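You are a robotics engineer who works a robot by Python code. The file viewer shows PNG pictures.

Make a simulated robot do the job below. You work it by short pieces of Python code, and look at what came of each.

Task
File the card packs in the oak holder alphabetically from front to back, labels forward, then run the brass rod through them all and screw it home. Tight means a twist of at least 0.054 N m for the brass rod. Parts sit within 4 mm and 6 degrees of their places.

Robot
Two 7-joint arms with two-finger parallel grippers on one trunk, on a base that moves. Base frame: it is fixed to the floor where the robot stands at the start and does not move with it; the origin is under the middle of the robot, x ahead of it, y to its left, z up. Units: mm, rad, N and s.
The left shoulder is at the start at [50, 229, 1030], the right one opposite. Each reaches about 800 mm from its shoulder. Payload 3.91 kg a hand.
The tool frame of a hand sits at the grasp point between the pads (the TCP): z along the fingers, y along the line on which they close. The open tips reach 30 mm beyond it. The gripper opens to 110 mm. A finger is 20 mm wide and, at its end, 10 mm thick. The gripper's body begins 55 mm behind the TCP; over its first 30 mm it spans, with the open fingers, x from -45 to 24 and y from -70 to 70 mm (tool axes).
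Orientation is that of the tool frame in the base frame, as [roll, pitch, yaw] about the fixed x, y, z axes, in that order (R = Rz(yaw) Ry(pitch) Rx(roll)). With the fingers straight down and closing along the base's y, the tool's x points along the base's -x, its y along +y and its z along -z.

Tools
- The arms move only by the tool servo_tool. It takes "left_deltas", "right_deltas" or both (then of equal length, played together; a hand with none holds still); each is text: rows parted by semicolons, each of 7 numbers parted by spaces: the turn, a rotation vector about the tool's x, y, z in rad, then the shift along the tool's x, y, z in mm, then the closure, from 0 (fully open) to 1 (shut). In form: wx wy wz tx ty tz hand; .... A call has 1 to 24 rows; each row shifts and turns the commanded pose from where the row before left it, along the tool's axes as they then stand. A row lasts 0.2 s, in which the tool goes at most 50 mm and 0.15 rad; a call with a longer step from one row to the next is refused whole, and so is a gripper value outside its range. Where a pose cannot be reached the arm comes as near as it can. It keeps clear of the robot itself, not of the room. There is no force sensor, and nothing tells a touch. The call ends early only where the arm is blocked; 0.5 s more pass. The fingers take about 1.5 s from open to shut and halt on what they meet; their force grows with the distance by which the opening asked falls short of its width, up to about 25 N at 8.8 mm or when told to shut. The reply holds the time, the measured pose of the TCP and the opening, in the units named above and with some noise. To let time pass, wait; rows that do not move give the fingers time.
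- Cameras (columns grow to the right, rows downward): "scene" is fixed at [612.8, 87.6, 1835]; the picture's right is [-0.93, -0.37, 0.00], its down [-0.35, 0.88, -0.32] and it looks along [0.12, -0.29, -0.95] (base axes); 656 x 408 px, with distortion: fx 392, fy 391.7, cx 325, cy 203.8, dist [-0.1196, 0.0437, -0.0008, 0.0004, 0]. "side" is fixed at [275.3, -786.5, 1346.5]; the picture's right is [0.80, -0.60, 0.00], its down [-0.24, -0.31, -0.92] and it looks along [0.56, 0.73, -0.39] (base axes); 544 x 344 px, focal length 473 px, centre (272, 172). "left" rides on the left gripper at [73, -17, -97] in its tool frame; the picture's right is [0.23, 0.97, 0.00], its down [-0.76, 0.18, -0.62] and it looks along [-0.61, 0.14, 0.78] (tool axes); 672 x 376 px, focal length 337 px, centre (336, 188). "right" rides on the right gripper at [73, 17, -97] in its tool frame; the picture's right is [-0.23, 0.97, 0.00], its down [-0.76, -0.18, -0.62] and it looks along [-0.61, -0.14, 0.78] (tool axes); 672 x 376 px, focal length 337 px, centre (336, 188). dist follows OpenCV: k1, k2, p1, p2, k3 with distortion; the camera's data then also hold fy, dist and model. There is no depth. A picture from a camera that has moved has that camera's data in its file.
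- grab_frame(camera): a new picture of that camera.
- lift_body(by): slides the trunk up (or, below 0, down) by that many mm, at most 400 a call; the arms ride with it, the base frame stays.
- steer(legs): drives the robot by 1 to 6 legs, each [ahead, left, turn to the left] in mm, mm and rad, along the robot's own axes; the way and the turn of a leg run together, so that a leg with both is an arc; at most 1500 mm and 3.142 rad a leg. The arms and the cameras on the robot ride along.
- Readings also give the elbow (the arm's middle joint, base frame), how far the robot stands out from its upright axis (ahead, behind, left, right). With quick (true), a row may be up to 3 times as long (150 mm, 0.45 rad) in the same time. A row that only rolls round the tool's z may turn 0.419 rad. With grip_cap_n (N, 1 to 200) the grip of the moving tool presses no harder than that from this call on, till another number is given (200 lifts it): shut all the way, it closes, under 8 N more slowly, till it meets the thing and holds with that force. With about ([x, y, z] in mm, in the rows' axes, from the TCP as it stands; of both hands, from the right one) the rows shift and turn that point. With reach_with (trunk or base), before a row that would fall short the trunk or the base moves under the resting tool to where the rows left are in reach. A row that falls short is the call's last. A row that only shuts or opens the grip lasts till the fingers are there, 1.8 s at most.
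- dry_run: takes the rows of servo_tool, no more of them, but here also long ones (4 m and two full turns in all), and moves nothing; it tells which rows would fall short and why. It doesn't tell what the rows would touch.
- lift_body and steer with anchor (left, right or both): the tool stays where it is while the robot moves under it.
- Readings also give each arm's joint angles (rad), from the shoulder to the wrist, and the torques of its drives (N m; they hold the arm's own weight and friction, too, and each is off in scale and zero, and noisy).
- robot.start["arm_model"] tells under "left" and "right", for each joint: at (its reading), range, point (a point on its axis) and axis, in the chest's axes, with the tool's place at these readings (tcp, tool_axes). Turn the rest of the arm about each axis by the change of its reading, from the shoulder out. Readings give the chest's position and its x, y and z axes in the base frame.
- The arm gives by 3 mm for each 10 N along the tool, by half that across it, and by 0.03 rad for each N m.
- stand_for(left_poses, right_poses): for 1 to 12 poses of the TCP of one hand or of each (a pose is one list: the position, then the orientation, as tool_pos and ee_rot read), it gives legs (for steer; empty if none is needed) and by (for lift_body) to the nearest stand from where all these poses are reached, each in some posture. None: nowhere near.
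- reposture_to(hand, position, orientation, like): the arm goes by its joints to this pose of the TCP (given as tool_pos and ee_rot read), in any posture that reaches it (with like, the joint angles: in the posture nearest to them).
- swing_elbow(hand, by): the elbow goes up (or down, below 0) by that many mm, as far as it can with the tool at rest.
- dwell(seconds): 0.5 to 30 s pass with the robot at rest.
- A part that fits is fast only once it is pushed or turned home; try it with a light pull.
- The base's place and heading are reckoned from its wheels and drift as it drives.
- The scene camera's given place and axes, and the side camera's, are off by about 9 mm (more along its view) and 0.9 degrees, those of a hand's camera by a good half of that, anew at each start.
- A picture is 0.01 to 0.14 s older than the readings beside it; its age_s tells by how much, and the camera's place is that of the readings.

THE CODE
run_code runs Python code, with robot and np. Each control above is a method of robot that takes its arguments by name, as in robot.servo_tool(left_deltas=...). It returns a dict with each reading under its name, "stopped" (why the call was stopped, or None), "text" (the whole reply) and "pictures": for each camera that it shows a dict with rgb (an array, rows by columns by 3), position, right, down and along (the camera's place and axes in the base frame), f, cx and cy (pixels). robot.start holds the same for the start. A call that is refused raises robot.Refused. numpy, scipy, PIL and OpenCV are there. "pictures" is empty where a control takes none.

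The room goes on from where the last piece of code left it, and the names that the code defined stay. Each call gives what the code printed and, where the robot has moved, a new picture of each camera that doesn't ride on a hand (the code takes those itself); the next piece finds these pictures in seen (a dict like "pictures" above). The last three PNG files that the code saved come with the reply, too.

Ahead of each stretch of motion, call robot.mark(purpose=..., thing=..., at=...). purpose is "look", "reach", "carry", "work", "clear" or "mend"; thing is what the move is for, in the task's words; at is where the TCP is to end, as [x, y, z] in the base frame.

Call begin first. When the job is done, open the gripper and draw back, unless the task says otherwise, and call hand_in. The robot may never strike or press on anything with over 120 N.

Request:
begin()

```text
The code runs in /workdir/runs/start0.
time_s: 0.0
left_tool_pos: [496.8, 130.9, 1155.5]
left_ee_rot: [3.142, 0.001, -3.141]
left_width: 110.1
left_joint angles: [2.218, 0.304, -1.634, 0.984, -1.105, 2.011, -2.374]
left_joint torques: [13.1, -1.09, 4.91, -1.98, 0.04, -0.03, 0.13]
left_elbow: [290.5, 300.8, 1212.6]
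right_tool_pos: [366.0, -312.0, 1106.5]
right_ee_rot: [-3.141, -0.001, 3.14]
right_width: 109.9
right_joint angles: [-0.222, 2.274, 0.672, 1.749, -0.819, 1.744, -2.571]
right_joint torques: [7.07, 6.13, 4.18, -3.74, 0.01, 0.03, 0.0]
right_elbow: [113.4, -457.6, 1230.6]
trunk travel left (down, up): [-250.0, 253.0]
robot x, y, heading: [2.4, -3.9, 0.001]
stands out: [545.0, 295.0, 367.0, 532.0]
chest position: [0.2, -0.3, 1030.1]
chest axes: [[1.0, 0.0, 0.0], [0.0, 1.0, 0.0], [0.0, 0.0, 1.0]]
at 0 s; pictures: scene, side
```

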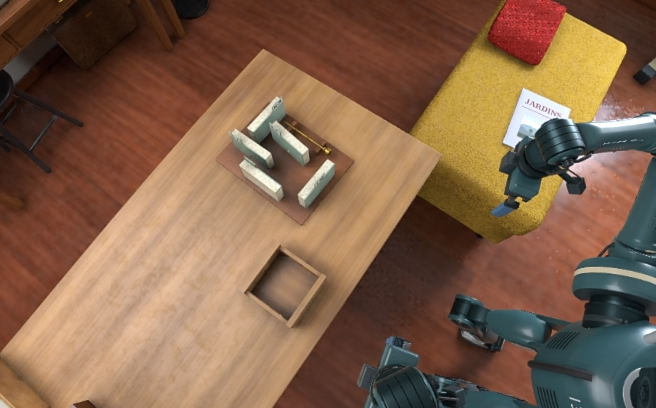

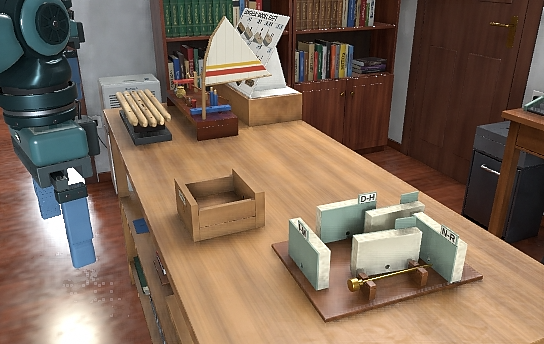

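```python
import cv2, json, time
from PIL import Image
np.set_printoptions(precision=3, suppress=True, linewidth=160)
print(robot.start.keys())
for k,v in robot.start['pictures'].items():
    print(k,{a:(b if a!='rgb' else b.shape) for a,b in v.items()})
print(robot.start['arm_model'])
def crop(p, box, s, name):
    im=p['rgb'] if isinstance(p,dict) else p
    x0,y0,x1,y1=box
    c=cv2.resize(im[y0:y1,x0:x1],None,fx=s,fy=s,interpolation=cv2.INTER_CUBIC)
    Image.fromarray(c).save(name)
P0=robot.start['pictures']
crop(P0['scene'],(200,80,380,340),5,'a.png')
crop(P0['side'],(160,150,500,330),4,'b.png')
l=robot.grab_frame(camera='left'); r=robot.grab_frame(camera='right')
print(l['text']); print(l['pictures'].keys())
Image.fromarray(np.vstack([l['pictures']['left']['rgb'],r['pictures']['right']['rgb']])).save('c.png')
```

```text
dict_keys(['stopped', 'text', 'time_s', 'left_tool_pos', 'left_ee_rot', 'left_width', 'left_joint angles', 'left_joint torques', 'left_elbow', 'right_tool_pos', 'right_ee_rot', 'right_width', 'right_joint angles', 'right_joint torques', 'right_elbow', 'trunk travel left (down, up)', 'robot x, y, heading', 'stands out', 'chest position', 'chest axes', 'pictures', 'arm_model'])
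scene {'position': array([ 612.8,   87.6, 1835. ]), 'right': array([-0.931, -0.366,  0.   ]), 'down': array([-0.347,  0.883, -0.316]), 'along': array([ 0.116, -0.294, -0.949]), 'f': 392.0, 'cx': 325.0, 'cy': 203.8, 'fy': 391.7, 'dist': array([-0.12 ,  0.044, -0.001,  0.   ,  0.   ]), 'model': 'radial', 'age_s': 0.041, 'rgb': (408, 656, 3)}
right {'position': array([ 293.7, -293.6, 1203.6]), 'right': array([0.229, 0.974, 0.001]), 'down': array([ 0.76 , -0.179,  0.625]), 'along': array([ 0.608, -0.142, -0.781]), 'f': 337.3, 'cx': 336.0, 'cy': 188.0, 'age_s': 0.029, 'rgb': (376, 672, 3)}
left {'position': array([ 424. ,  113.2, 1256.1]), 'right': array([-0.228,  0.974,  0.001]), 'down': array([0.761, 0.177, 0.624]), 'along': array([ 0.607,  0.143, -0.782]), 'f': 337.3, 'cx': 336.0, 'cy': 188.0, 'age_s': 0.049, 'rgb': (376, 672, 3)}
side {'position': array([ 275.3, -786.5, 1346.5]), 'right': array([ 0.797, -0.604,  0.   ]), 'down': array([-0.238, -0.314, -0.919]), 'along': array([ 0.555,  0.732, -0.394]), 'f': 472.6, 'cx': 272.0, 'cy': 172.0, 'age_s': 0.023, 'rgb': (344, 544, 3)}
{'left': {'at': [2.21744, 0.30281, -1.63415, 0.98367, -1.10444, 2.00992, -2.37435], 'range': [[-1.15192, 2.96706], [-0.40143, 2.56563], [-2.56563, 2.56563], [0.03491, 2.51327], [-2.86234, 2.86234], [-2.00713, 2.00713], [-3.00197, 3.00197]], 'point': [[50.0, 164.6, 0.0], [50.0, 229.0, 0.0], [120.8, 256.7, 53.5], [291.7, 302.4, 180.9], [363.8, 257.6, 229.9], [496.8, 129.6, 316.7], [496.8, 129.6, 261.7]], 'axis': [[0.0, -1.0, 0.0], [-0.6025, 0.0, 0.7981], [-0.7618, -0.2982, -0.5751], [0.5862, 0.0604, -0.8079], [-0.6515, 0.6279, -0.4258], [0.6937, 0.7203, 0.0006], [-0.0009, 0.0, 1.0]], 'slides': [False, False, False, False, False, False, False], 'tcp': [496.9, 129.5, 126.7], 'tool_axes': [[-1.0, -0.0007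, -0.0009], [-0.0007, 1.0, 0.0], [0.0009, 0.0, -1.0]]}, 'right': {'at': [-0.22218, 2.27486, 0.67108, 1.74952, -0.81926, 1.74428, -2.57017], 'range': [[-1.15192, 2.96706], [-0.40143, 2.56563], [-2.56563, 2.56563], [0.03491, 2.51327], [-2.86234, 2.86234], [-2.00713, 2.00713], [-3.00197, 3.00197]], 'point': [[50.0, -164.6, 0.0], [50.0, -229.0, 0.0], [63.3, -299.9, 58.7], [111.6, -457.2, 201.5], [197.1, -419.8, 231.6], [366.2, -311.3, 266.9], [366.3, -311.3, 211.9]], 'axis': [[0.0, -1.0, 0.0], [-0.9754, 0.0, 0.2204], [0.1427, -0.7622, 0.6315], [-0.4751, 0.507, 0.7192], [0.8291, 0.5316, 0.1729], [-0.5397, 0.8419, -0.0005], [0.0005, -0.0003, -1.0]], 'slides': [False, False, False, False, False, False, False], 'tcp': [366.3, -311.4, 76.9], 'tool_axes': [[-1.0, 0.0014, -0.0005], [0.0014, 1.0, -0.0003], [0.0005, -0.0003, -1.0]]}}
taken
dict_keys(['left'])
at 0 s; pictures: a.png, b.png, c.png
```

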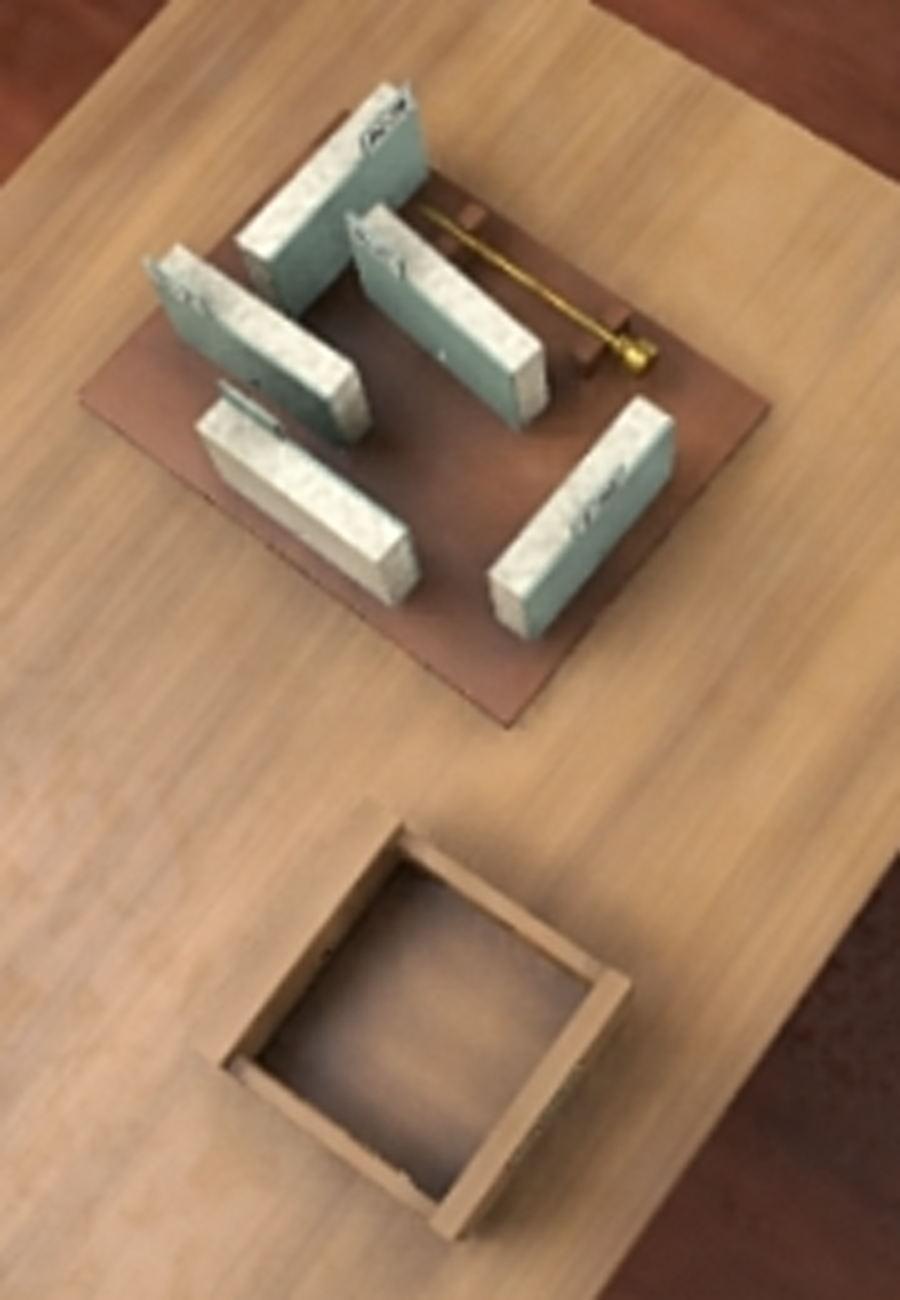

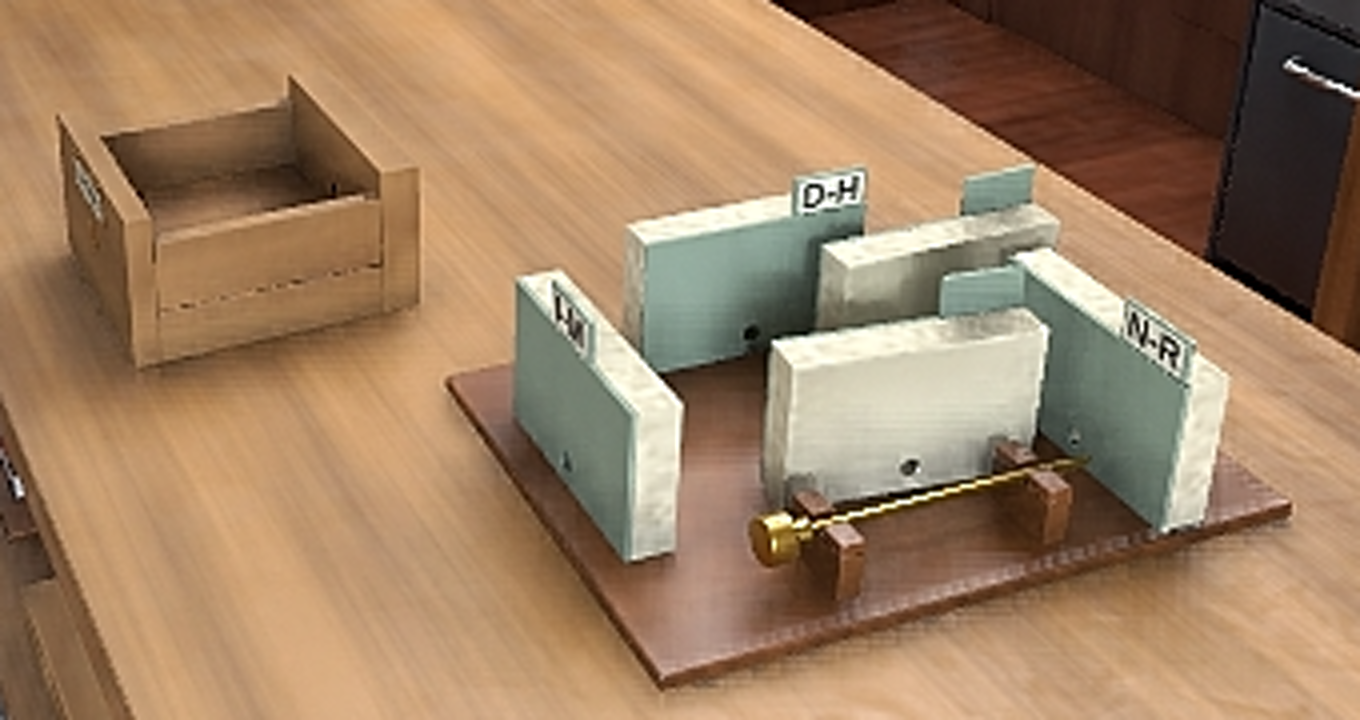

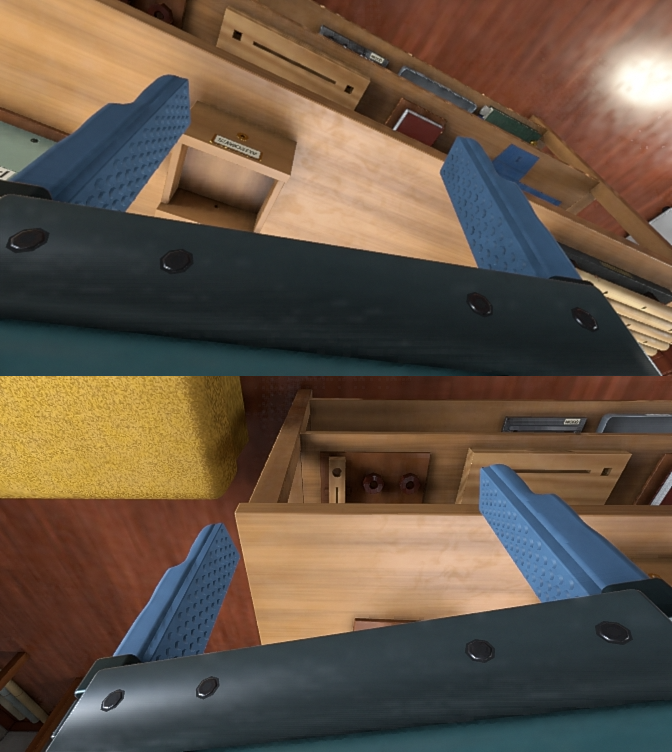

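```python
from scipy.spatial.transform import Rotation as Rot
from scipy.optimize import least_squares
def camR(p): return np.array([p['right'],p['down'],p['along']],float)
def proj(p,X):
    X=np.atleast_2d(np.array(X,float))
    c=(X-p['position'])@camR(p).T
    x=c[:,0]/c[:,2]; y=c[:,1]/c[:,2]
    if p.get('dist') is not None:
        k1,k2,p1,p2,k3=p['dist']; r2=x*x+y*y; g=1+k1*r2+k2*r2**2+k3*r2**3
        x,y=x*g+2*p1*x*y+p2*(r2+2*x*x), y*g+p1*(r2+2*y*y)+2*p2*x*y
    return np.stack([p['cx']+p['f']*x,p['cy']+p.get('fy',p['f'])*y],1)
def ray(p,uv):
    K=np.array([[p['f'],0,p['cx']],[0,p.get('fy',p['f']),p['cy']],[0,0,1]])
    d=p.get('dist'); d=np.zeros(5) if d is None else np.array(d,float)
    n=cv2.undistortPoints(np.array([[uv]],float),K,d)[0,0]
    v=np.array([n[0],n[1],1])@camR(p); return v/np.linalg.norm(v)
def onz(p,uv,z):
    v=ray(p,uv); return p['position']+v*(z-p['position'][2])/v[2]
def tri(obs):
    A=np.zeros((3,3));b=np.zeros(3)
    for p,uv in obs:
        v=ray(p,uv);M=np.eye(3)-np.outer(v,v);A+=M;b+=M@p['position']
    X=np.linalg.solve(A,b)
    return X,[np.round(proj(p,X)[0]-uv,1) for p,uv in obs]
sc=P0['scene'];sd=P0['side']
A=lambda x,y:(200+(x+.5)/5-.5,80+(y+.5)/5-.5)
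B=lambda x,y:(160+(x+.5)/4-.5,150+(y+.5)/4-.5)
pts={'mat near-left':(A(510,725),B(446,380)),'mat near-right':(A(770,405),B(663,680)),'mat far right':(A(345,110),B(1292,505)),
'holder front right top':(A(632,983),B(133,215)),'holder front left top':(A(460,1240),B(58,118)),'holder back L top inner':(A(222,1065),B(290,76)),'holder back R top inner':(A(400,822),B(381,170)),
'knob':(A(640,355),B(775,538)),'tip':(A(420,210),B(1090,460)),
'IM top left front':(A(520,600),B(516,280)),'IM top right front':(A(673,420),B(635,415))}
for k,(a,b) in pts.items(): print(k,*tri([(sc,a),(sd,b)]))
crop(P0['left'],(140,80,320,240),5,'a.png')
def avg(cam,n=6):
    ps=[robot.grab_frame(camera=cam)['pictures'][cam] for i in range(n)]
    p=dict(ps[-1]); p['rgb']=np.mean([q['rgb'].astype(float) for q in ps],0).round().astype(np.uint8)
    for k in ['position','right','down','along']: p[k]=np.mean([q[k] for q in ps],0)
    return p
sc0=avg('scene');sd0=avg('side');l0=avg('left');r0=avg('right')
crop(sc0,(210,85,360,230),8,'b.png')
crop(sd0,(265,180,490,325),6,'c.png')
```

```text
mat near-left [ 766.41  -141.993  842.448] [array([0.9, 1.2]), array([ 1.9, -0.6])]
mat near-right [ 703.647 -366.106  839.58 ] [array([0.7, 1. ]), array([ 2. , -0.7])]
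mat far right [1003.78  -453.695  842.448] [array([0.3, 0.7]), array([ 1.1, -0.6])]
holder front right top [655.241 -30.311 922.68 ] [array([0.6, 0.6]), array([ 1. , -0.2])]
holder front left top [683.795 106.656 918.733] [array([1. , 1.1]), array([ 1.5, -0.3])]
holder back L top inner [816.285  75.609 921.07 ] [array([0.9, 1.1]), array([ 1.3, -0.4])]
holder back R top inner [784.96  -60.348 921.707] [array([0.8, 1.1]), array([ 1.5, -0.5])]
knob [ 776.742 -354.507  868.215] [array([0.8, 1.3]), array([ 2.3, -0.9])]
tip [ 928.172 -396.679  866.021] [array([0.2, 0.4]), array([ 0.6, -0.3])]
IM top left front [ 774.697 -185.799  915.938] [array([1. , 1.3]), array([ 2.1, -0.7])]
IM top right front [ 740.039 -304.925  916.386] [array([0.7, 1. ]), array([ 1.7, -0.7])]
at 0 s; pictures: a.png, b.png, c.png
```

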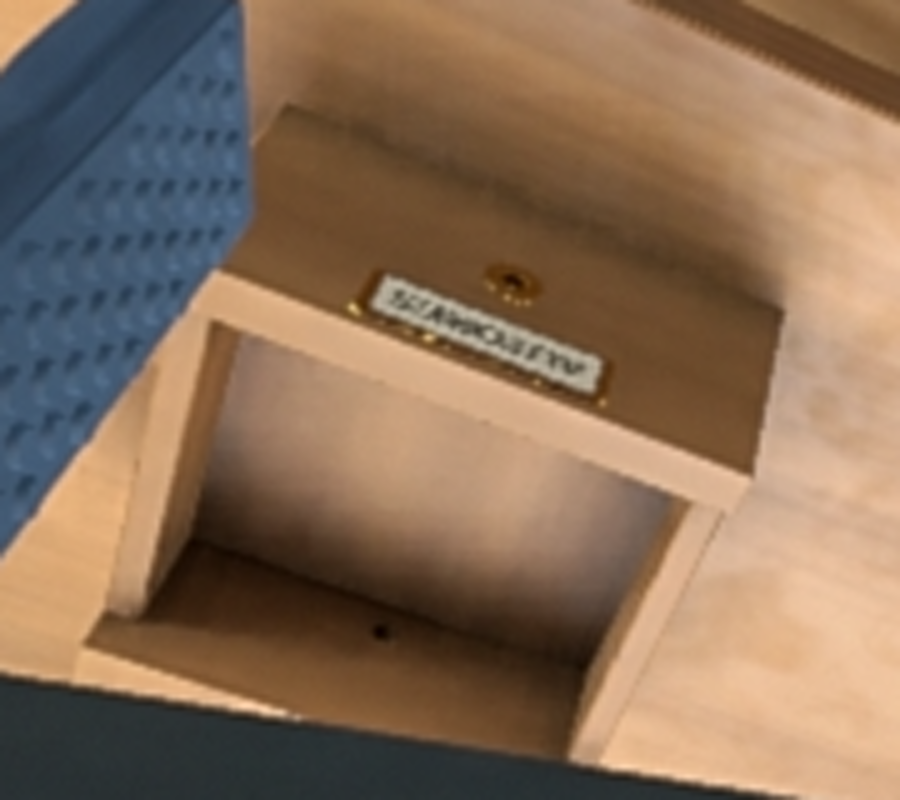

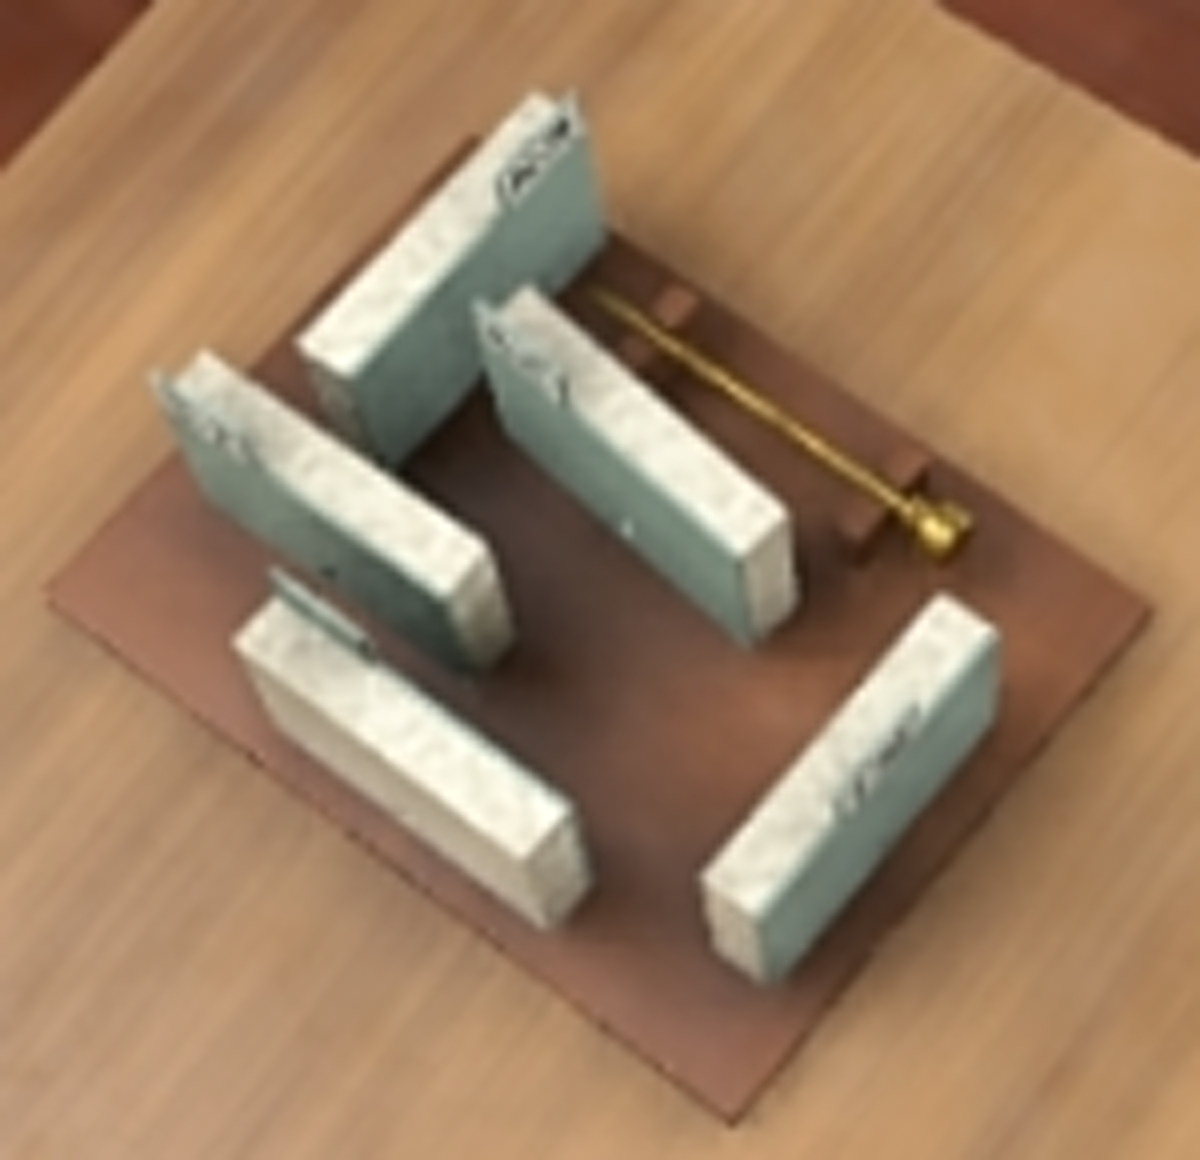

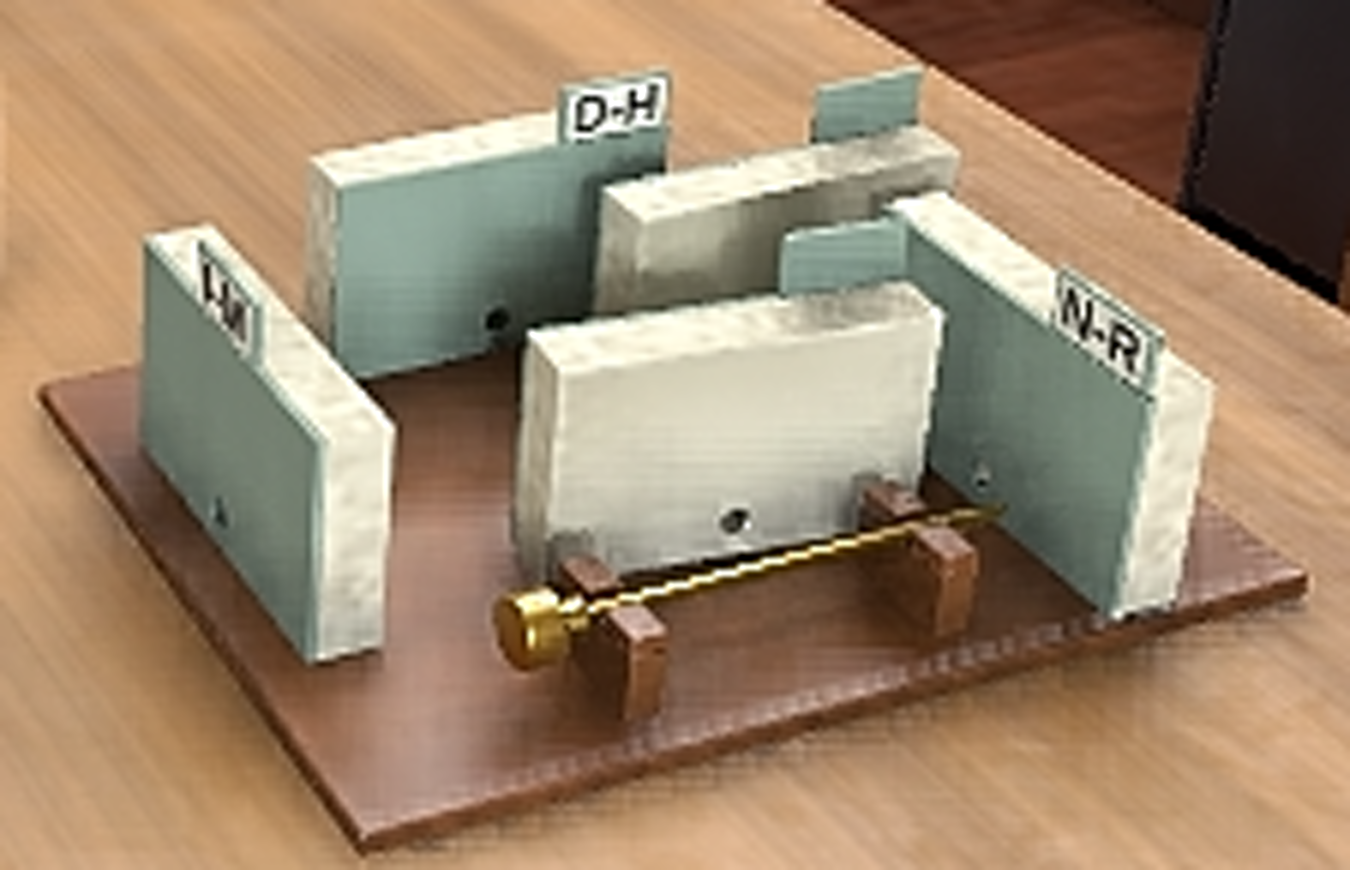

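```python
def rect(p,z,x0,x1,y0,y1,s,grid=50):
    # picture: up=+x, left=+y
    xs=np.arange(x1,x0,-1/s); ys=np.arange(y1,y0,-1/s)
    X,Y=np.meshgrid(xs,ys,indexing='ij')
    uv=proj(p,np.stack([X.ravel(),Y.ravel(),np.full(X.size,z)],1)).reshape(*X.shape,2).astype(np.float32)
    im=cv2.remap(p['rgb'],uv[...,0],uv[...,1],cv2.INTER_CUBIC).copy()
    if grid:
        for x in range(int(np.ceil(x0/grid))*grid,x1,grid):
            r=int((x1-x)*s); im[r,::4]=(0,255,255); cv2.putText(im,str(x),(2,r-2),0,0.4,(255,255,0),1)
        for y in range(int(np.ceil(y0/grid))*grid,y1,grid):
            c=int((y1-y)*s)
            if c<im.shape[1]: im[::4,c]=(0,255,255); cv2.putText(im,str(y),(c+2,12),0,0.4,(255,255,0),1)
    return im
Image.fromarray(rect(sc0,836,450,1250,-650,350,1.2)).save('a.png')
Image.fromarray(rect(sc0,60,-400,1200,-1200,500,0.7,100)).save('b.png')
crop(sc0,(0,0,656,408),2,'c.png')
for uv in [(441,155),(263,49),(272,407),(350,290)]: print(onz(sc0,uv,836))
print(tri([(sc0,(441,155)),(r0,(236,512-376))]))
for uv in [(236,136),(240,127),(450,133),(660,140)]: print('r',onz(r0,uv,836))
for uv in [(130,6),(300,86),(440,152)]: print('l',onz(l0,uv,836))
```

```text
Traceback (most recent call last):
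  File "code3", line 15, in <module>
    Image.fromarray(rect(sc0,836,450,1250,-650,350,1.2)).save('a.png')
                    ~~~~^^^^^^^^^^^^^^^^^^^^^^^^^^^^^^^
  File "code3", line 10, in rect
    r=int((x1-x)*s); im[r,::4]=(0,255,255); cv2.putText(im,str(x),(2,r-2),0,0.4,(255,255,0),1)
                     ~~^^^^^^^
IndexError: index 960 is out of bounds for axis 0 with size 960
at 0 s; pictures: none, as the robot has not moved
```

```python
Image.fromarray(rect(sc0,836,449,1250,-649,350,1.2)).save('a.png')
Image.fromarray(rect(sc0,60,-390,1200,-1190,500,0.7,100)).save('b.png')
crop(sc0,(0,0,656,408),2,'c.png')
for uv in [(441,155),(263,49),(272,407),(350,290)]: print(onz(sc0,uv,836))
print(tri([(sc0,(441,155)),(r0,(236,512-376))]))
for uv in [(236,136),(240,127),(450,133),(660,140)]: print('r',onz(r0,uv,836))
for uv in [(130,6),(300,86),(440,152)]: print('l',onz(l0,uv,836))
```

```text
[ 481.823 -478.348  836.   ]
[1106.785 -631.425  836.   ]
[665.984 294.243 836.   ]
[592.26  -32.011 836.   ]
(array([ 479.625, -476.221,  824.428]), [array([-0.6,  2.6]), array([-5.1,  3.2])])
r [ 471.142 -462.603  836.   ]
r [ 460.61  -452.745  836.   ]
r [ 527.689 -203.672  836.   ]
r [598.145  52.519 836.   ]
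l [549.897 -92.338 836.   ]
l [597.68  106.871 836.   ]
l [649.791 323.416 836.   ]
at 0 s; pictures: a.png, b.png, c.png
```

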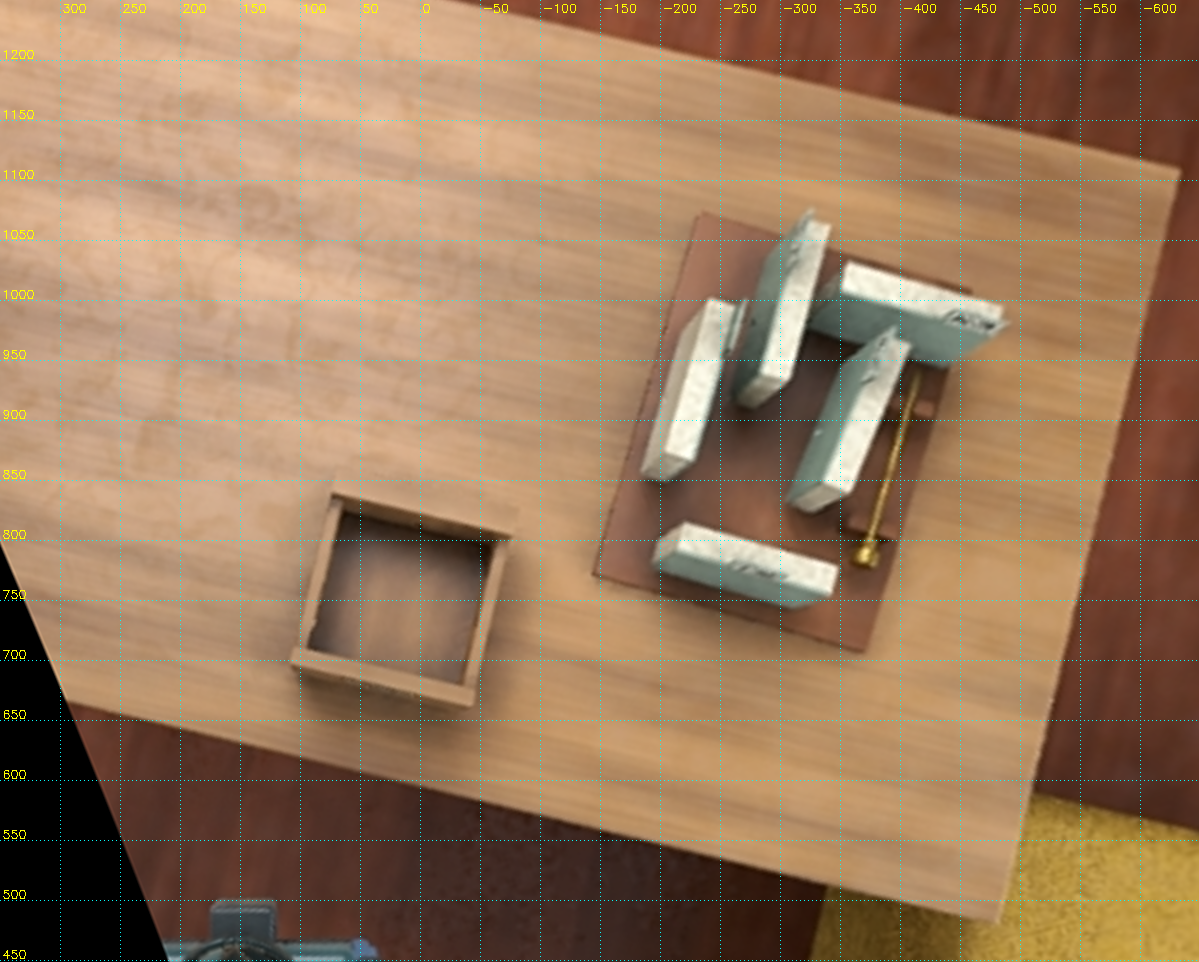

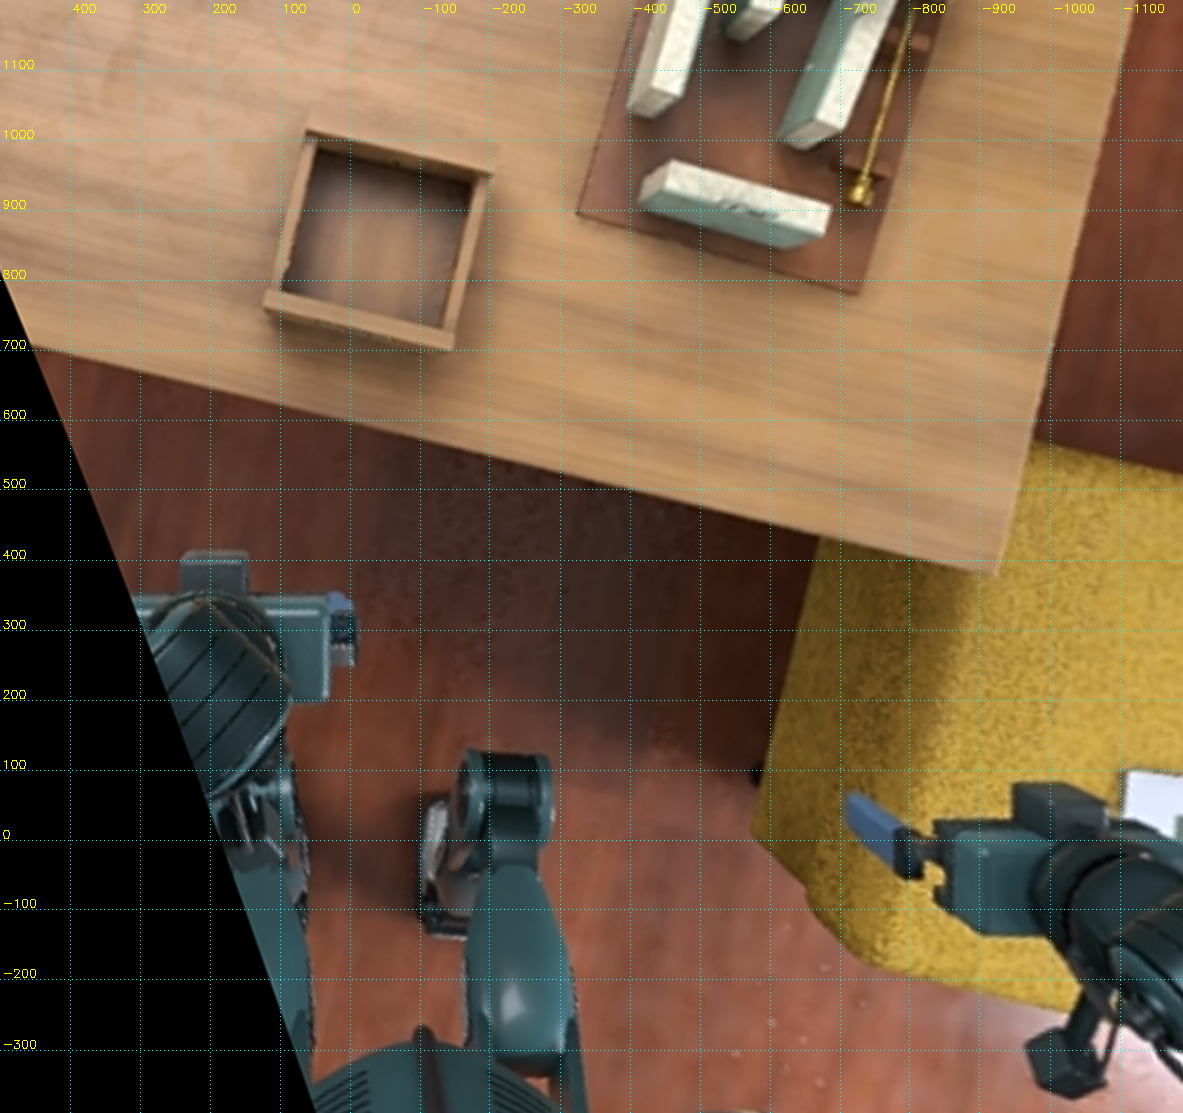

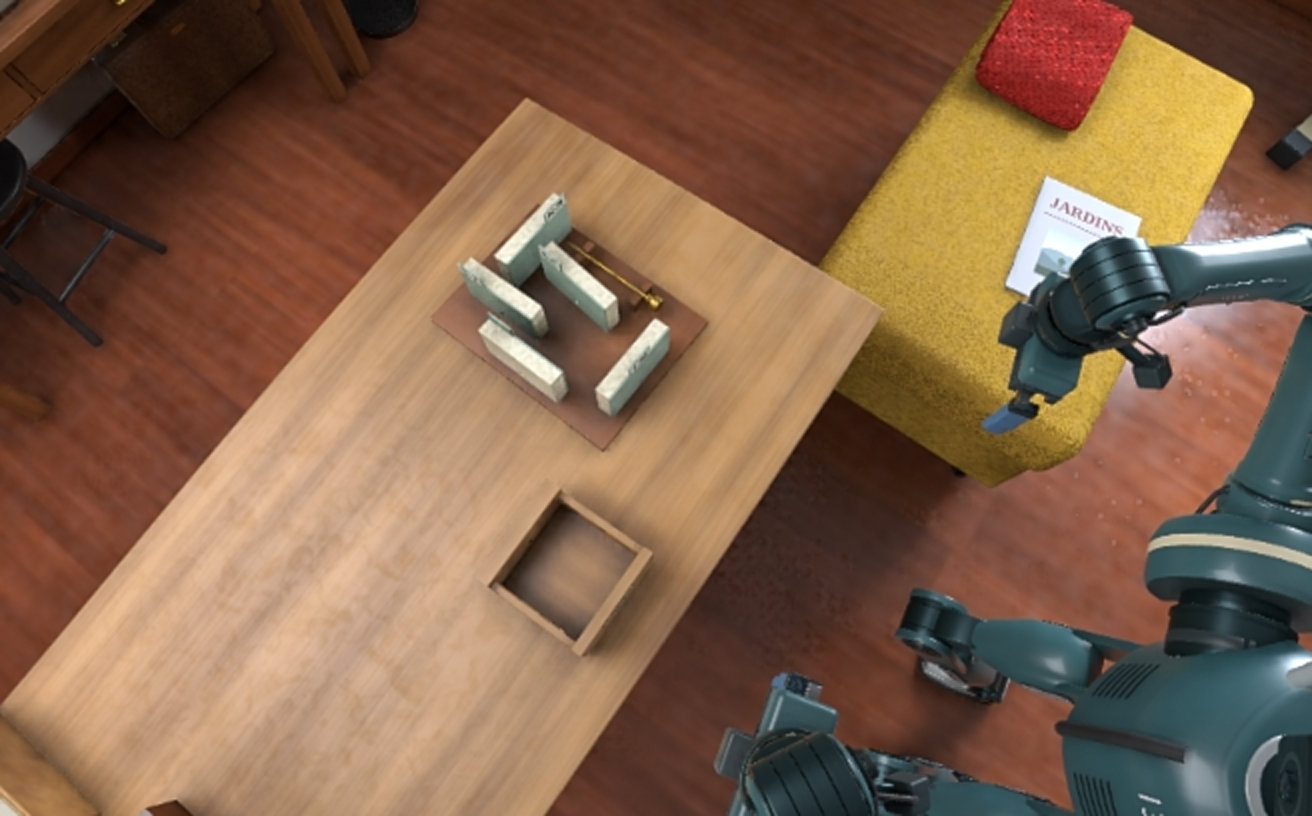

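```python
im=cv2.resize(sc0['rgb'][180:408,420:656],None,fx=5,fy=5,interpolation=cv2.INTER_CUBIC)
def dot(im,p,X,off,s,c=(0,255,0),t=None):
    uv=(proj(p,X)[0]-off+.5)*s-.5; cv2.circle(im,tuple(int(a) for a in uv),4,c,-1)
    if t: cv2.putText(im,t,(int(uv[0])+5,int(uv[1])),0,0.5,c,1)
for X,t in [((50,-229,1030),'sh'),((50,-164,1030),'sh0'),((0,0,1030),'chest'),((0,0,0),'o'),((100,0,1030),'100'),((200,0,1030),'200'),((100,0,0),'f100'),((0,-150,0),'f-150'),((0,0,800),'800'),((366,-312,1106),'tcp'),((366,-367,1136-60),'tip'),((250,-150,500),'k500'),((250,-150,400),'k400')]:
    dot(im,sc0,X,np.array([420,180]),5,t=t)
Image.fromarray(im).save('a.png')
th=np.radians(-13.4)
def Rdown(yaw): return Rot.from_euler('xyz',[np.pi,0,yaw]).as_matrix()
def pose(p,R): return list(map(float,p))+list(map(float,Rot.from_matrix(R).as_euler('xyz')))
for nm,ps in {'NR':[pose((970,-385,935),Rdown(th+np.pi/2))],'NR2':[pose((970,-385,935),Rdown(th-np.pi/2))],'X1':[pose((972,-283,935),Rdown(th+np.pi))],
   'all':[pose((970,-385,935),Rdown(th-np.pi/2)),pose((972,-283,935),Rdown(th+np.pi)),pose((700,30,960),Rdown(th-np.pi/2)),pose((767,-248,935),Rdown(th-np.pi/2))]}.items():
    r=robot.stand_for(right_poses=ps); print(nm,r['text'])
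```

```text
NR legs: [[225.0, -150.0, 0.0], [0.0, 0.0, 1.047]]
by: 100.0
NR2 legs: [[225.0, -150.0, 0.0], [0.0, 0.0, 1.047]]
by: 100.0
X1 legs: [[225.0, -150.0, 0.0], [0.0, 0.0, 1.047]]
by: 100.0
all legs: [[225.0, -150.0, 0.0], [0.0, 0.0, 1.047]]
by: 100.0
at 0 s; pictures: scene, side, a.png
```

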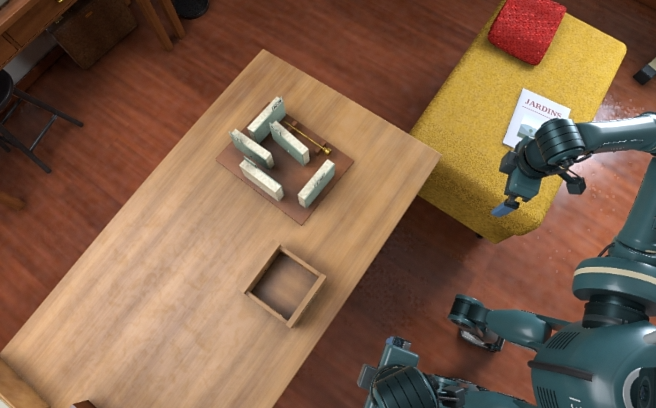

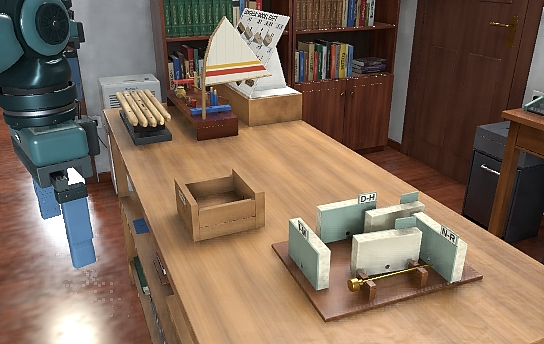

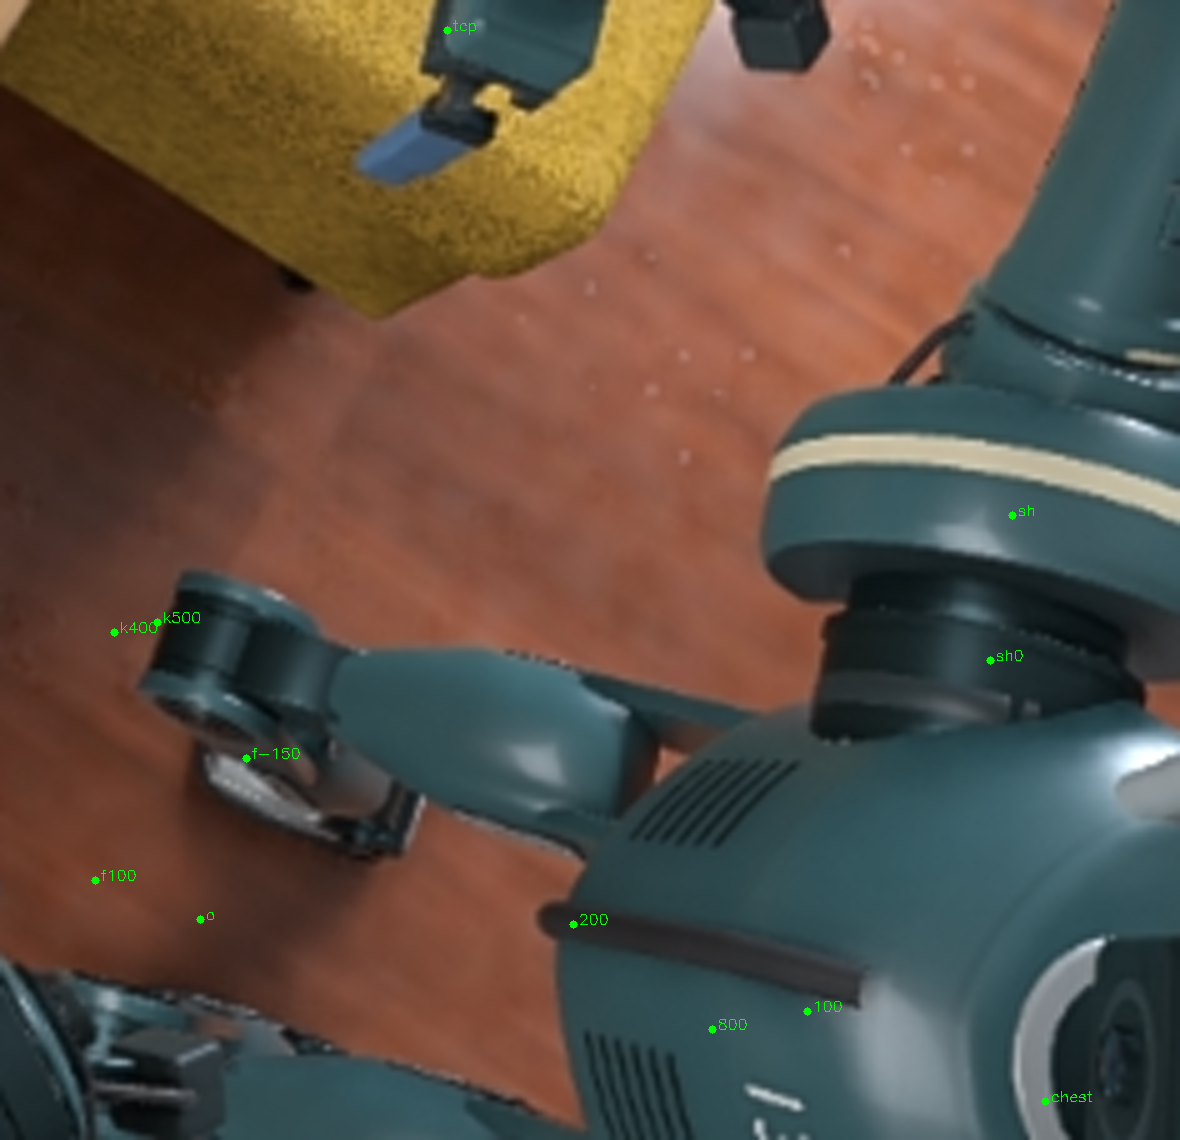

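```python
AM=robot.start['arm_model']
def fk(side,q,full=False):
    m=AM[side]; R=np.eye(3); t=np.zeros(3); pts=[];axs=[]
    for i in range(7):
        a=np.array(m['axis'][i]);a=a/np.linalg.norm(a); p=np.array(m['point'][i])
        pts.append(R@p+t); axs.append(R@a)
        Ri=Rot.from_rotvec(a*(q[i]-m['at'][i])).as_matrix()
        t=R@(p-Ri@p)+t; R=R@Ri
    P=R@np.array(m['tcp'])+t; RT=R@np.array(m['tool_axes']).T
    return (P,RT,np.array(pts),np.array(axs)) if full else (P,RT)
def Rz(a): return Rot.from_euler('z',a).as_matrix()
def ik(side,P,R,q0,stand,it=80):
    bx,by,h,cz=stand
    P=Rz(-h)@(np.array(P,float)-[bx,by,cz]); R=Rz(-h)@R
    rg=np.array(AM[side]['range']); q=np.array(q0,float)
    for k in range(it):
        p,r,pts,axs=fk(side,q,True)
        e=np.r_[(P-p)/300,Rot.from_matrix(R@r.T).as_rotvec()]
        J=np.vstack([np.cross(axs,p-pts).T/300,axs.T])
        Ji=J.T@np.linalg.inv(J@J.T+1e-3*np.eye(6))
        c=rg.mean(1);w=(rg[:,1]-rg[:,0])/2
        g=-((q-c)/w)**5*0.15*(k<it-15)
        dq=Ji@e+(np.eye(7)-Ji@J)@g
        q=np.clip(q+dq*min(1,0.3/(np.abs(dq).max()+1e-9)),rg[:,0],rg[:,1])
    p,r,pts,axs=fk(side,q,True)
    return q,round(float(np.linalg.norm(P-p)),1),round(float(Rot.from_matrix(R@r.T).magnitude()),3),pts[3].round(),pts[5].round()
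U=np.array([np.cos(th),np.sin(th),0]);V=np.array([-np.sin(th),np.cos(th),0]);Z=np.array([0,0,1.])
def Rxz(x,z):
    z=np.array(z,float);z/=np.linalg.norm(z);x=np.array(x,float);x=x-z*(x@z);x/=np.linalg.norm(x);return np.stack([x,np.cross(z,x),z],1)
qR=np.array(robot.start['right_joint angles']);qL=np.array(robot.start['left_joint angles'])
knob=np.array([655,42,872.])
for stand in [(225,-150,np.radians(60),1130),(240,-100,np.radians(50),1130)]:
    print(stand)
    for nm,P,R in [('look',(800,-50,1050),Rxz(V,-Z)),('X1 -u',(965,-283,930),Rxz(-U,-Z)),('X1 +u',(965,-283,930),Rxz(U,-Z)),('X2 -u',(885,-335,930),Rxz(-U,-Z)),('DH -u',(910,-205,930),Rxz(-U,-Z)),('DH +u',(910,-205,930),Rxz(U,-Z)),('NR +v',(970,-385,930),Rxz(V,-Z)),('NR -v',(970,-385,930),Rxz(-V,-Z)),('NRup -v',(970,-385,1050),Rxz(-V,-Z)),('IM -v',(767,-248,930),Rxz(-V,-Z)),('H +v',(700,30,955),Rxz(V,-Z)),('H -v',(700,30,955),Rxz(-V,-Z)),('Hup -v',(700,30,1060),Rxz(-V,-Z)),
       ('rod45',(777,-354,880),Rxz(Z,U-Z)),('ins45',knob-160*U,Rxz(Z,U-Z)),('ins45e',knob,Rxz(Z,U-Z)),('ins70',knob-160*U,Rxz(Z,.36*U-Z)),('ax',knob-10*U,Rxz(Z,U))]:
        print(' R',nm,*ik('right',P,R,qR,stand))
    for nm,P,R in [('ax',knob-10*U,Rxz(Z,U)),('ax far',knob-170*U,Rxz(Z,U)),('ax+v',knob-10*U,Rxz(V,U)),('ax-v',knob-10*U,Rxz(-V,U))]:
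        print(' L',nm,*ik('left',P,R,qL,stand))
```

```text
(225, -150, np.float64(1.0471975511965976), 1130)
 R look [-0.068  2.104  0.006  1.819 -1.064  1.384 -0.069] 0.0 0.0 [  81. -496.  156.] [ 374. -448.  110.]
 R X1 -u [-0.667  1.294  0.972  1.235 -1.875  1.762 -2.431] 0.0 0.0 [  16. -532.  -61.] [ 255. -707.  -10.]
 R X1 +u [-1.101  1.337  1.227  1.26  -1.713  1.632 -3.002] 1.1 2.532 [   5. -535.  -30.] [ 253. -704.  -10.]
 R X2 -u [-0.911  0.999  1.314  1.611 -1.914  1.887 -2.401] 0.0 0.0 [ -67. -500.  -97.] [ 170. -664.  -10.]
 R DH -u [-0.66   1.276  0.896  1.559 -1.81   1.777 -2.107] 0.0 0.0 [  14. -530.  -67.] [ 295. -621.  -10.]
 R DH +u [-1.045  1.337  1.147  1.564 -1.689  1.658 -3.002] 0.9 2.221 [   7. -535.  -34.] [ 295. -620.  -10.]
 R NR +v [ 0.577  1.927 -1.217  1.058 -0.982  1.23  -1.201] 0.0 0.0 [   7. -526.   80.] [ 169. -763.  -10.]
 R NR -v [-1.152  1.278  1.373  1.019 -1.724  1.671 -3.002] 13.1 1.269 [ -13. -531.  -32.] [ 171. -768.   -3.]
 R NRup -v [-1.152  1.416  1.849  0.887 -1.98   2.007 -3.002] 16.3 1.359 [  21. -538.   -7.] [ 159. -773.  121.]
 R IM -v [-1.152  0.926  1.355  2.166 -1.699  1.775 -3.002] 9.4 0.468 [-104. -488.  -73.] [ 187. -520.   -5.]
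 R H +v [-0.601  2.187  0.396  2.03  -1.215  1.108  0.389] 0.0 0.0 [ 170. -477.  143.] [ 393. -321.   15.]
 R H -v [-0.669  2.112  0.509  2.03  -1.279  1.191 -2.722] 0.0 0.0 [ 168. -490.  121.] [ 393. -321.   15.]
 R Hup -v [-0.519  2.094  0.676  1.951 -1.12   1.487 -2.77 ] 0.0 0.0 [ 146. -491.  136.] [ 393. -321.  120.]
 R rod45 [-1.152  0.676  1.445  2.305 -2.052  1.369 -3.002] 136.0 2.321 [-158. -439.  -96.] [ 120. -505.   -4.]
 R ins45 [-1.152  2.566  1.015  2.138 -1.622  1.75  -3.002] 141.0 0.536 [ 300. -384.  100.] [ 358. -117.  -27.]
 R ins45e [-1.152  2.566  0.636  2.138 -1.853  1.524 -3.002] 28.6 0.467 [ 300. -388.   94.] [ 354. -178. -115.]
 R ins70 [-1.152  2.566  0.986  2.18  -1.624  1.347 -3.002] 70.2 0.485 [ 300. -384.   99.] [ 346. -119.  -36.]
 R ax [-1.152  2.566  0.602  1.962 -1.801  2.007 -2.919] 141.3 0.71 [ 300. -388.   93.] [ 402. -201. -118.]
 L ax [ 0.735 -0.006 -1.474  1.413 -1.234 -0.126 -1.174] 0.0 0.0 [ 259.  207. -229.] [ 324.  -85. -258.]
 L ax far [ 0.571  0.496 -1.398  1.931 -1.183 -0.086 -1.313] 0.0 0.0 [ 205.  359. -235.] [ 278.   69. -258.]
 L ax+v [ 1.756 -0.401 -2.566  1.694 -2.862  1.479 -1.545] 198.7 1.177 [329.  98.  35.] [ 298.  -46. -227.]
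 L ax-v [ 0.559 -0.042 -1.261  1.413 -2.103  0.069 -2.09 ] 0.0 0.0 [ 219.  197. -259.] [ 324.  -85. -258.]
(240, -100, np.float64(0.8726646259971648), 1130)
 R look [-0.278  2.142  0.252  1.838 -1.053  1.371 -0.097] 0.0 0.0 [ 116. -487.  160.] [ 398. -397.  110.]
 R X1 -u [-0.403  1.469  0.508  1.22  -1.694  1.635 -2.434] 0.0 0.0 [  58. -538.  -27.] [ 326. -673.  -10.]
 R X1 +u [-0.605  1.494  0.665  1.225 -1.648  1.604 -3.002] 1.1 2.568 [  56. -539.  -18.] [ 326. -672.  -10.]
 R X2 -u [-0.809  1.135  1.137  1.592 -1.872  1.844 -2.423] 0.0 0.0 [ -27. -518.  -85.] [ 235. -645.  -10.]
 R DH -u [-0.435  1.446  0.526  1.556 -1.686  1.656 -2.113] 0.0 0.0 [  54. -538.  -33.] [ 350. -581.  -10.]
 R DH +u [-0.605  1.472  0.66   1.561 -1.653  1.622 -3.002] 0.9 2.246 [  53. -539.  -24.] [ 350. -580.  -10.]
 R NR +v [ 0.347  1.796 -0.799  1.024 -1.148  1.319 -1.191] 0.0 0.0 [  44. -534.   57.] [ 251. -742.  -10.]
 R NR -v [-0.921  1.412  1.063  1.029 -1.724  1.637 -3.002] 0.6 1.284 [  31. -538.  -27.] [ 251. -742.  -10.]
 R NRup -v [-0.492  1.52   1.048  0.943 -1.957  1.982 -3.002] 0.6 1.35 [  60. -539.   -3.] [ 251. -742.  110.]
 R IM -v [-1.152  1.064  1.296  2.16  -1.681  1.733 -3.002] 7.4 0.504 [ -70. -509.  -59.] [ 226. -500.   -5.]
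 R H +v [-0.715  2.286  0.548  2.063 -1.21   1.087  0.373] 0.0 0.0 [ 201. -456.  148.] [ 395. -269.   15.]
 R H -v [-0.778  2.228  0.642  2.062 -1.263  1.156 -2.741] 0.0 0.0 [ 201. -467.  130.] [ 395. -269.   15.]
 R Hup -v [-0.64   2.192  0.826  1.982 -1.091  1.452 -2.799] 0.0 0.0 [ 176. -472.  146.] [ 395. -269.  120.]
 R rod45 [-0.519  0.092  1.168  2.407 -2.785  1.424  0.321] 0.0 0.0 [ -96. -276. -270.] [  90. -454. -116.]
 R ins45 [-1.152  2.566  1.075  2.245 -1.634  1.782 -2.894] 170.2 0.688 [ 300. -383.  101.] [ 324. -107.  -17.]
 R ins45e [-1.152  2.566  0.735  2.196 -1.907  1.582 -3.002] 56.2 0.563 [ 300. -387.   95.] [ 340. -156.  -94.]
 R ins70 [-1.152  2.566  1.057  2.264 -1.666  1.373 -3.002] 101.8 0.56 [ 300. -383.  101.] [ 319. -109.  -22.]
 R ax [-1.152  2.566  0.655  2.033 -1.795  2.007 -2.789] 165.1 0.888 [ 300. -388.   94.] [ 385. -183. -109.]
 L ax [ 0.787  0.131 -1.621  1.638 -0.953 -0.461 -1.388] 0.0 0.0 [ 269.  250. -220.] [ 286.  -48. -258.]
 L ax far [ 0.596  0.62  -1.602  2.117 -1.147 -0.451 -1.397] 0.0 0.0 [ 198.  393. -219.] [ 214.   95. -258.]
 L ax+v [ 1.793 -0.401 -2.566  1.813 -2.862  1.557 -1.661] 159.5 0.938 [328.  98.  46.] [ 274.  -30. -221.]
 L ax-v [ 0.16  -0.066 -0.93   1.638 -2.406  0.266 -2.198] 0.0 0.0 [ 111.  193. -302.] [ 286.  -48. -258.]
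at 0 s; pictures: none, as the robot has not moved
```

```python
S={}
def upd(r):
    for k,v in r.items():
        if k not in('pictures','text'): S[k]=v
    if r.get('stopped'): print('STOPPED',r['stopped'])
    return r
upd(robot.start)
a=1.047; Vm=np.array([[np.sin(a),-(1-np.cos(a))],[1-np.cos(a),np.sin(a)]])/a
leg=np.linalg.solve(Vm,[225,-150]); print(leg)
robot.mark(purpose='reach',thing='card packs',at=[678,11,1206])
r=upd(robot.lift_body(by=100)); print(r['text'])
r=upd(robot.steer(legs=[[float(leg[0]),float(leg[1]),a]])); print(r['text'])
r1=avg('right');l1=avg('left');sc1=avg('scene');sd1=avg('side')
S1=dict(S)
crop(r1,(0,0,672,376),2,'a.png')
```

```text
[ 125.535 -253.828]
time_s: 1.8
left_tool_pos: [497.2, 129.0, 1255.8]
left_ee_rot: [3.142, -0.001, -3.14]
left_width: 110.1
left_joint angles: [2.217, 0.302, -1.63, 0.981, -1.107, 2.012, -2.375]
left_joint torques: [13.78, -1.69, 5.34, -2.05, 0.07, 0.03, 0.09]
left_elbow: [293.7, 303.1, 1310.7]
right_tool_pos: [367.7, -310.9, 1206.7]
right_ee_rot: [-3.141, -0.001, 3.14]
right_width: 109.9
right_joint angles: [-0.22, 2.278, 0.668, 1.745, -0.817, 1.745, -2.573]
right_joint torques: [7.65, 6.49, 4.49, -3.97, 0.11, 0.1, -0.05]
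right_elbow: [110.8, -457.6, 1328.6]
trunk travel left (down, up): [-350.0, 153.0]
robot x, y, heading: [2.4, -3.9, 0.001]
stands out: [545.0, 295.0, 366.0, 531.0]
chest position: [0.0, -0.1, 1129.3]
chest axes: [[1.0, 0.0, -0.0002], [0.0, 1.0, 0.0], [0.0002, 0.0, 1.0]]
time_s: 4.9
left_tool_pos: [372.5, 341.1, 1257.2]
left_ee_rot: [-3.141, 0.0, -2.109]
left_width: 110.1
left_joint angles: [2.217, 0.302, -1.63, 0.979, -1.107, 2.014, -2.375]
left_joint torques: [13.4, -1.61, 5.0, -2.12, 0.01, -0.06, 0.13]
left_elbow: [118.2, 251.1, 1308.8]
right_tool_pos: [685.0, 2.4, 1206.6]
right_ee_rot: [-3.14, 0.0, -2.111]
right_width: 109.9
right_joint angles: [-0.22, 2.279, 0.67, 1.745, -0.815, 1.747, -2.573]
right_joint torques: [7.5, 5.6, 4.18, -3.44, -0.04, -0.06, 0.02]
right_elbow: [675.4, -287.1, 1332.8]
trunk travel left (down, up): [-349.0, 154.0]
robot x, y, heading: [228.1, -150.4, 1.033]
stands out: [545.0, 295.0, 366.0, 531.0]
chest position: [230.1, -153.2, 1127.5]
chest axes: [[0.5121, 0.8589, 0.0003], [-0.8589, 0.5121, -0.0001], [-0.0003, -0.0002, 1.0]]
at 5 s; pictures: scene, side, a.png
```

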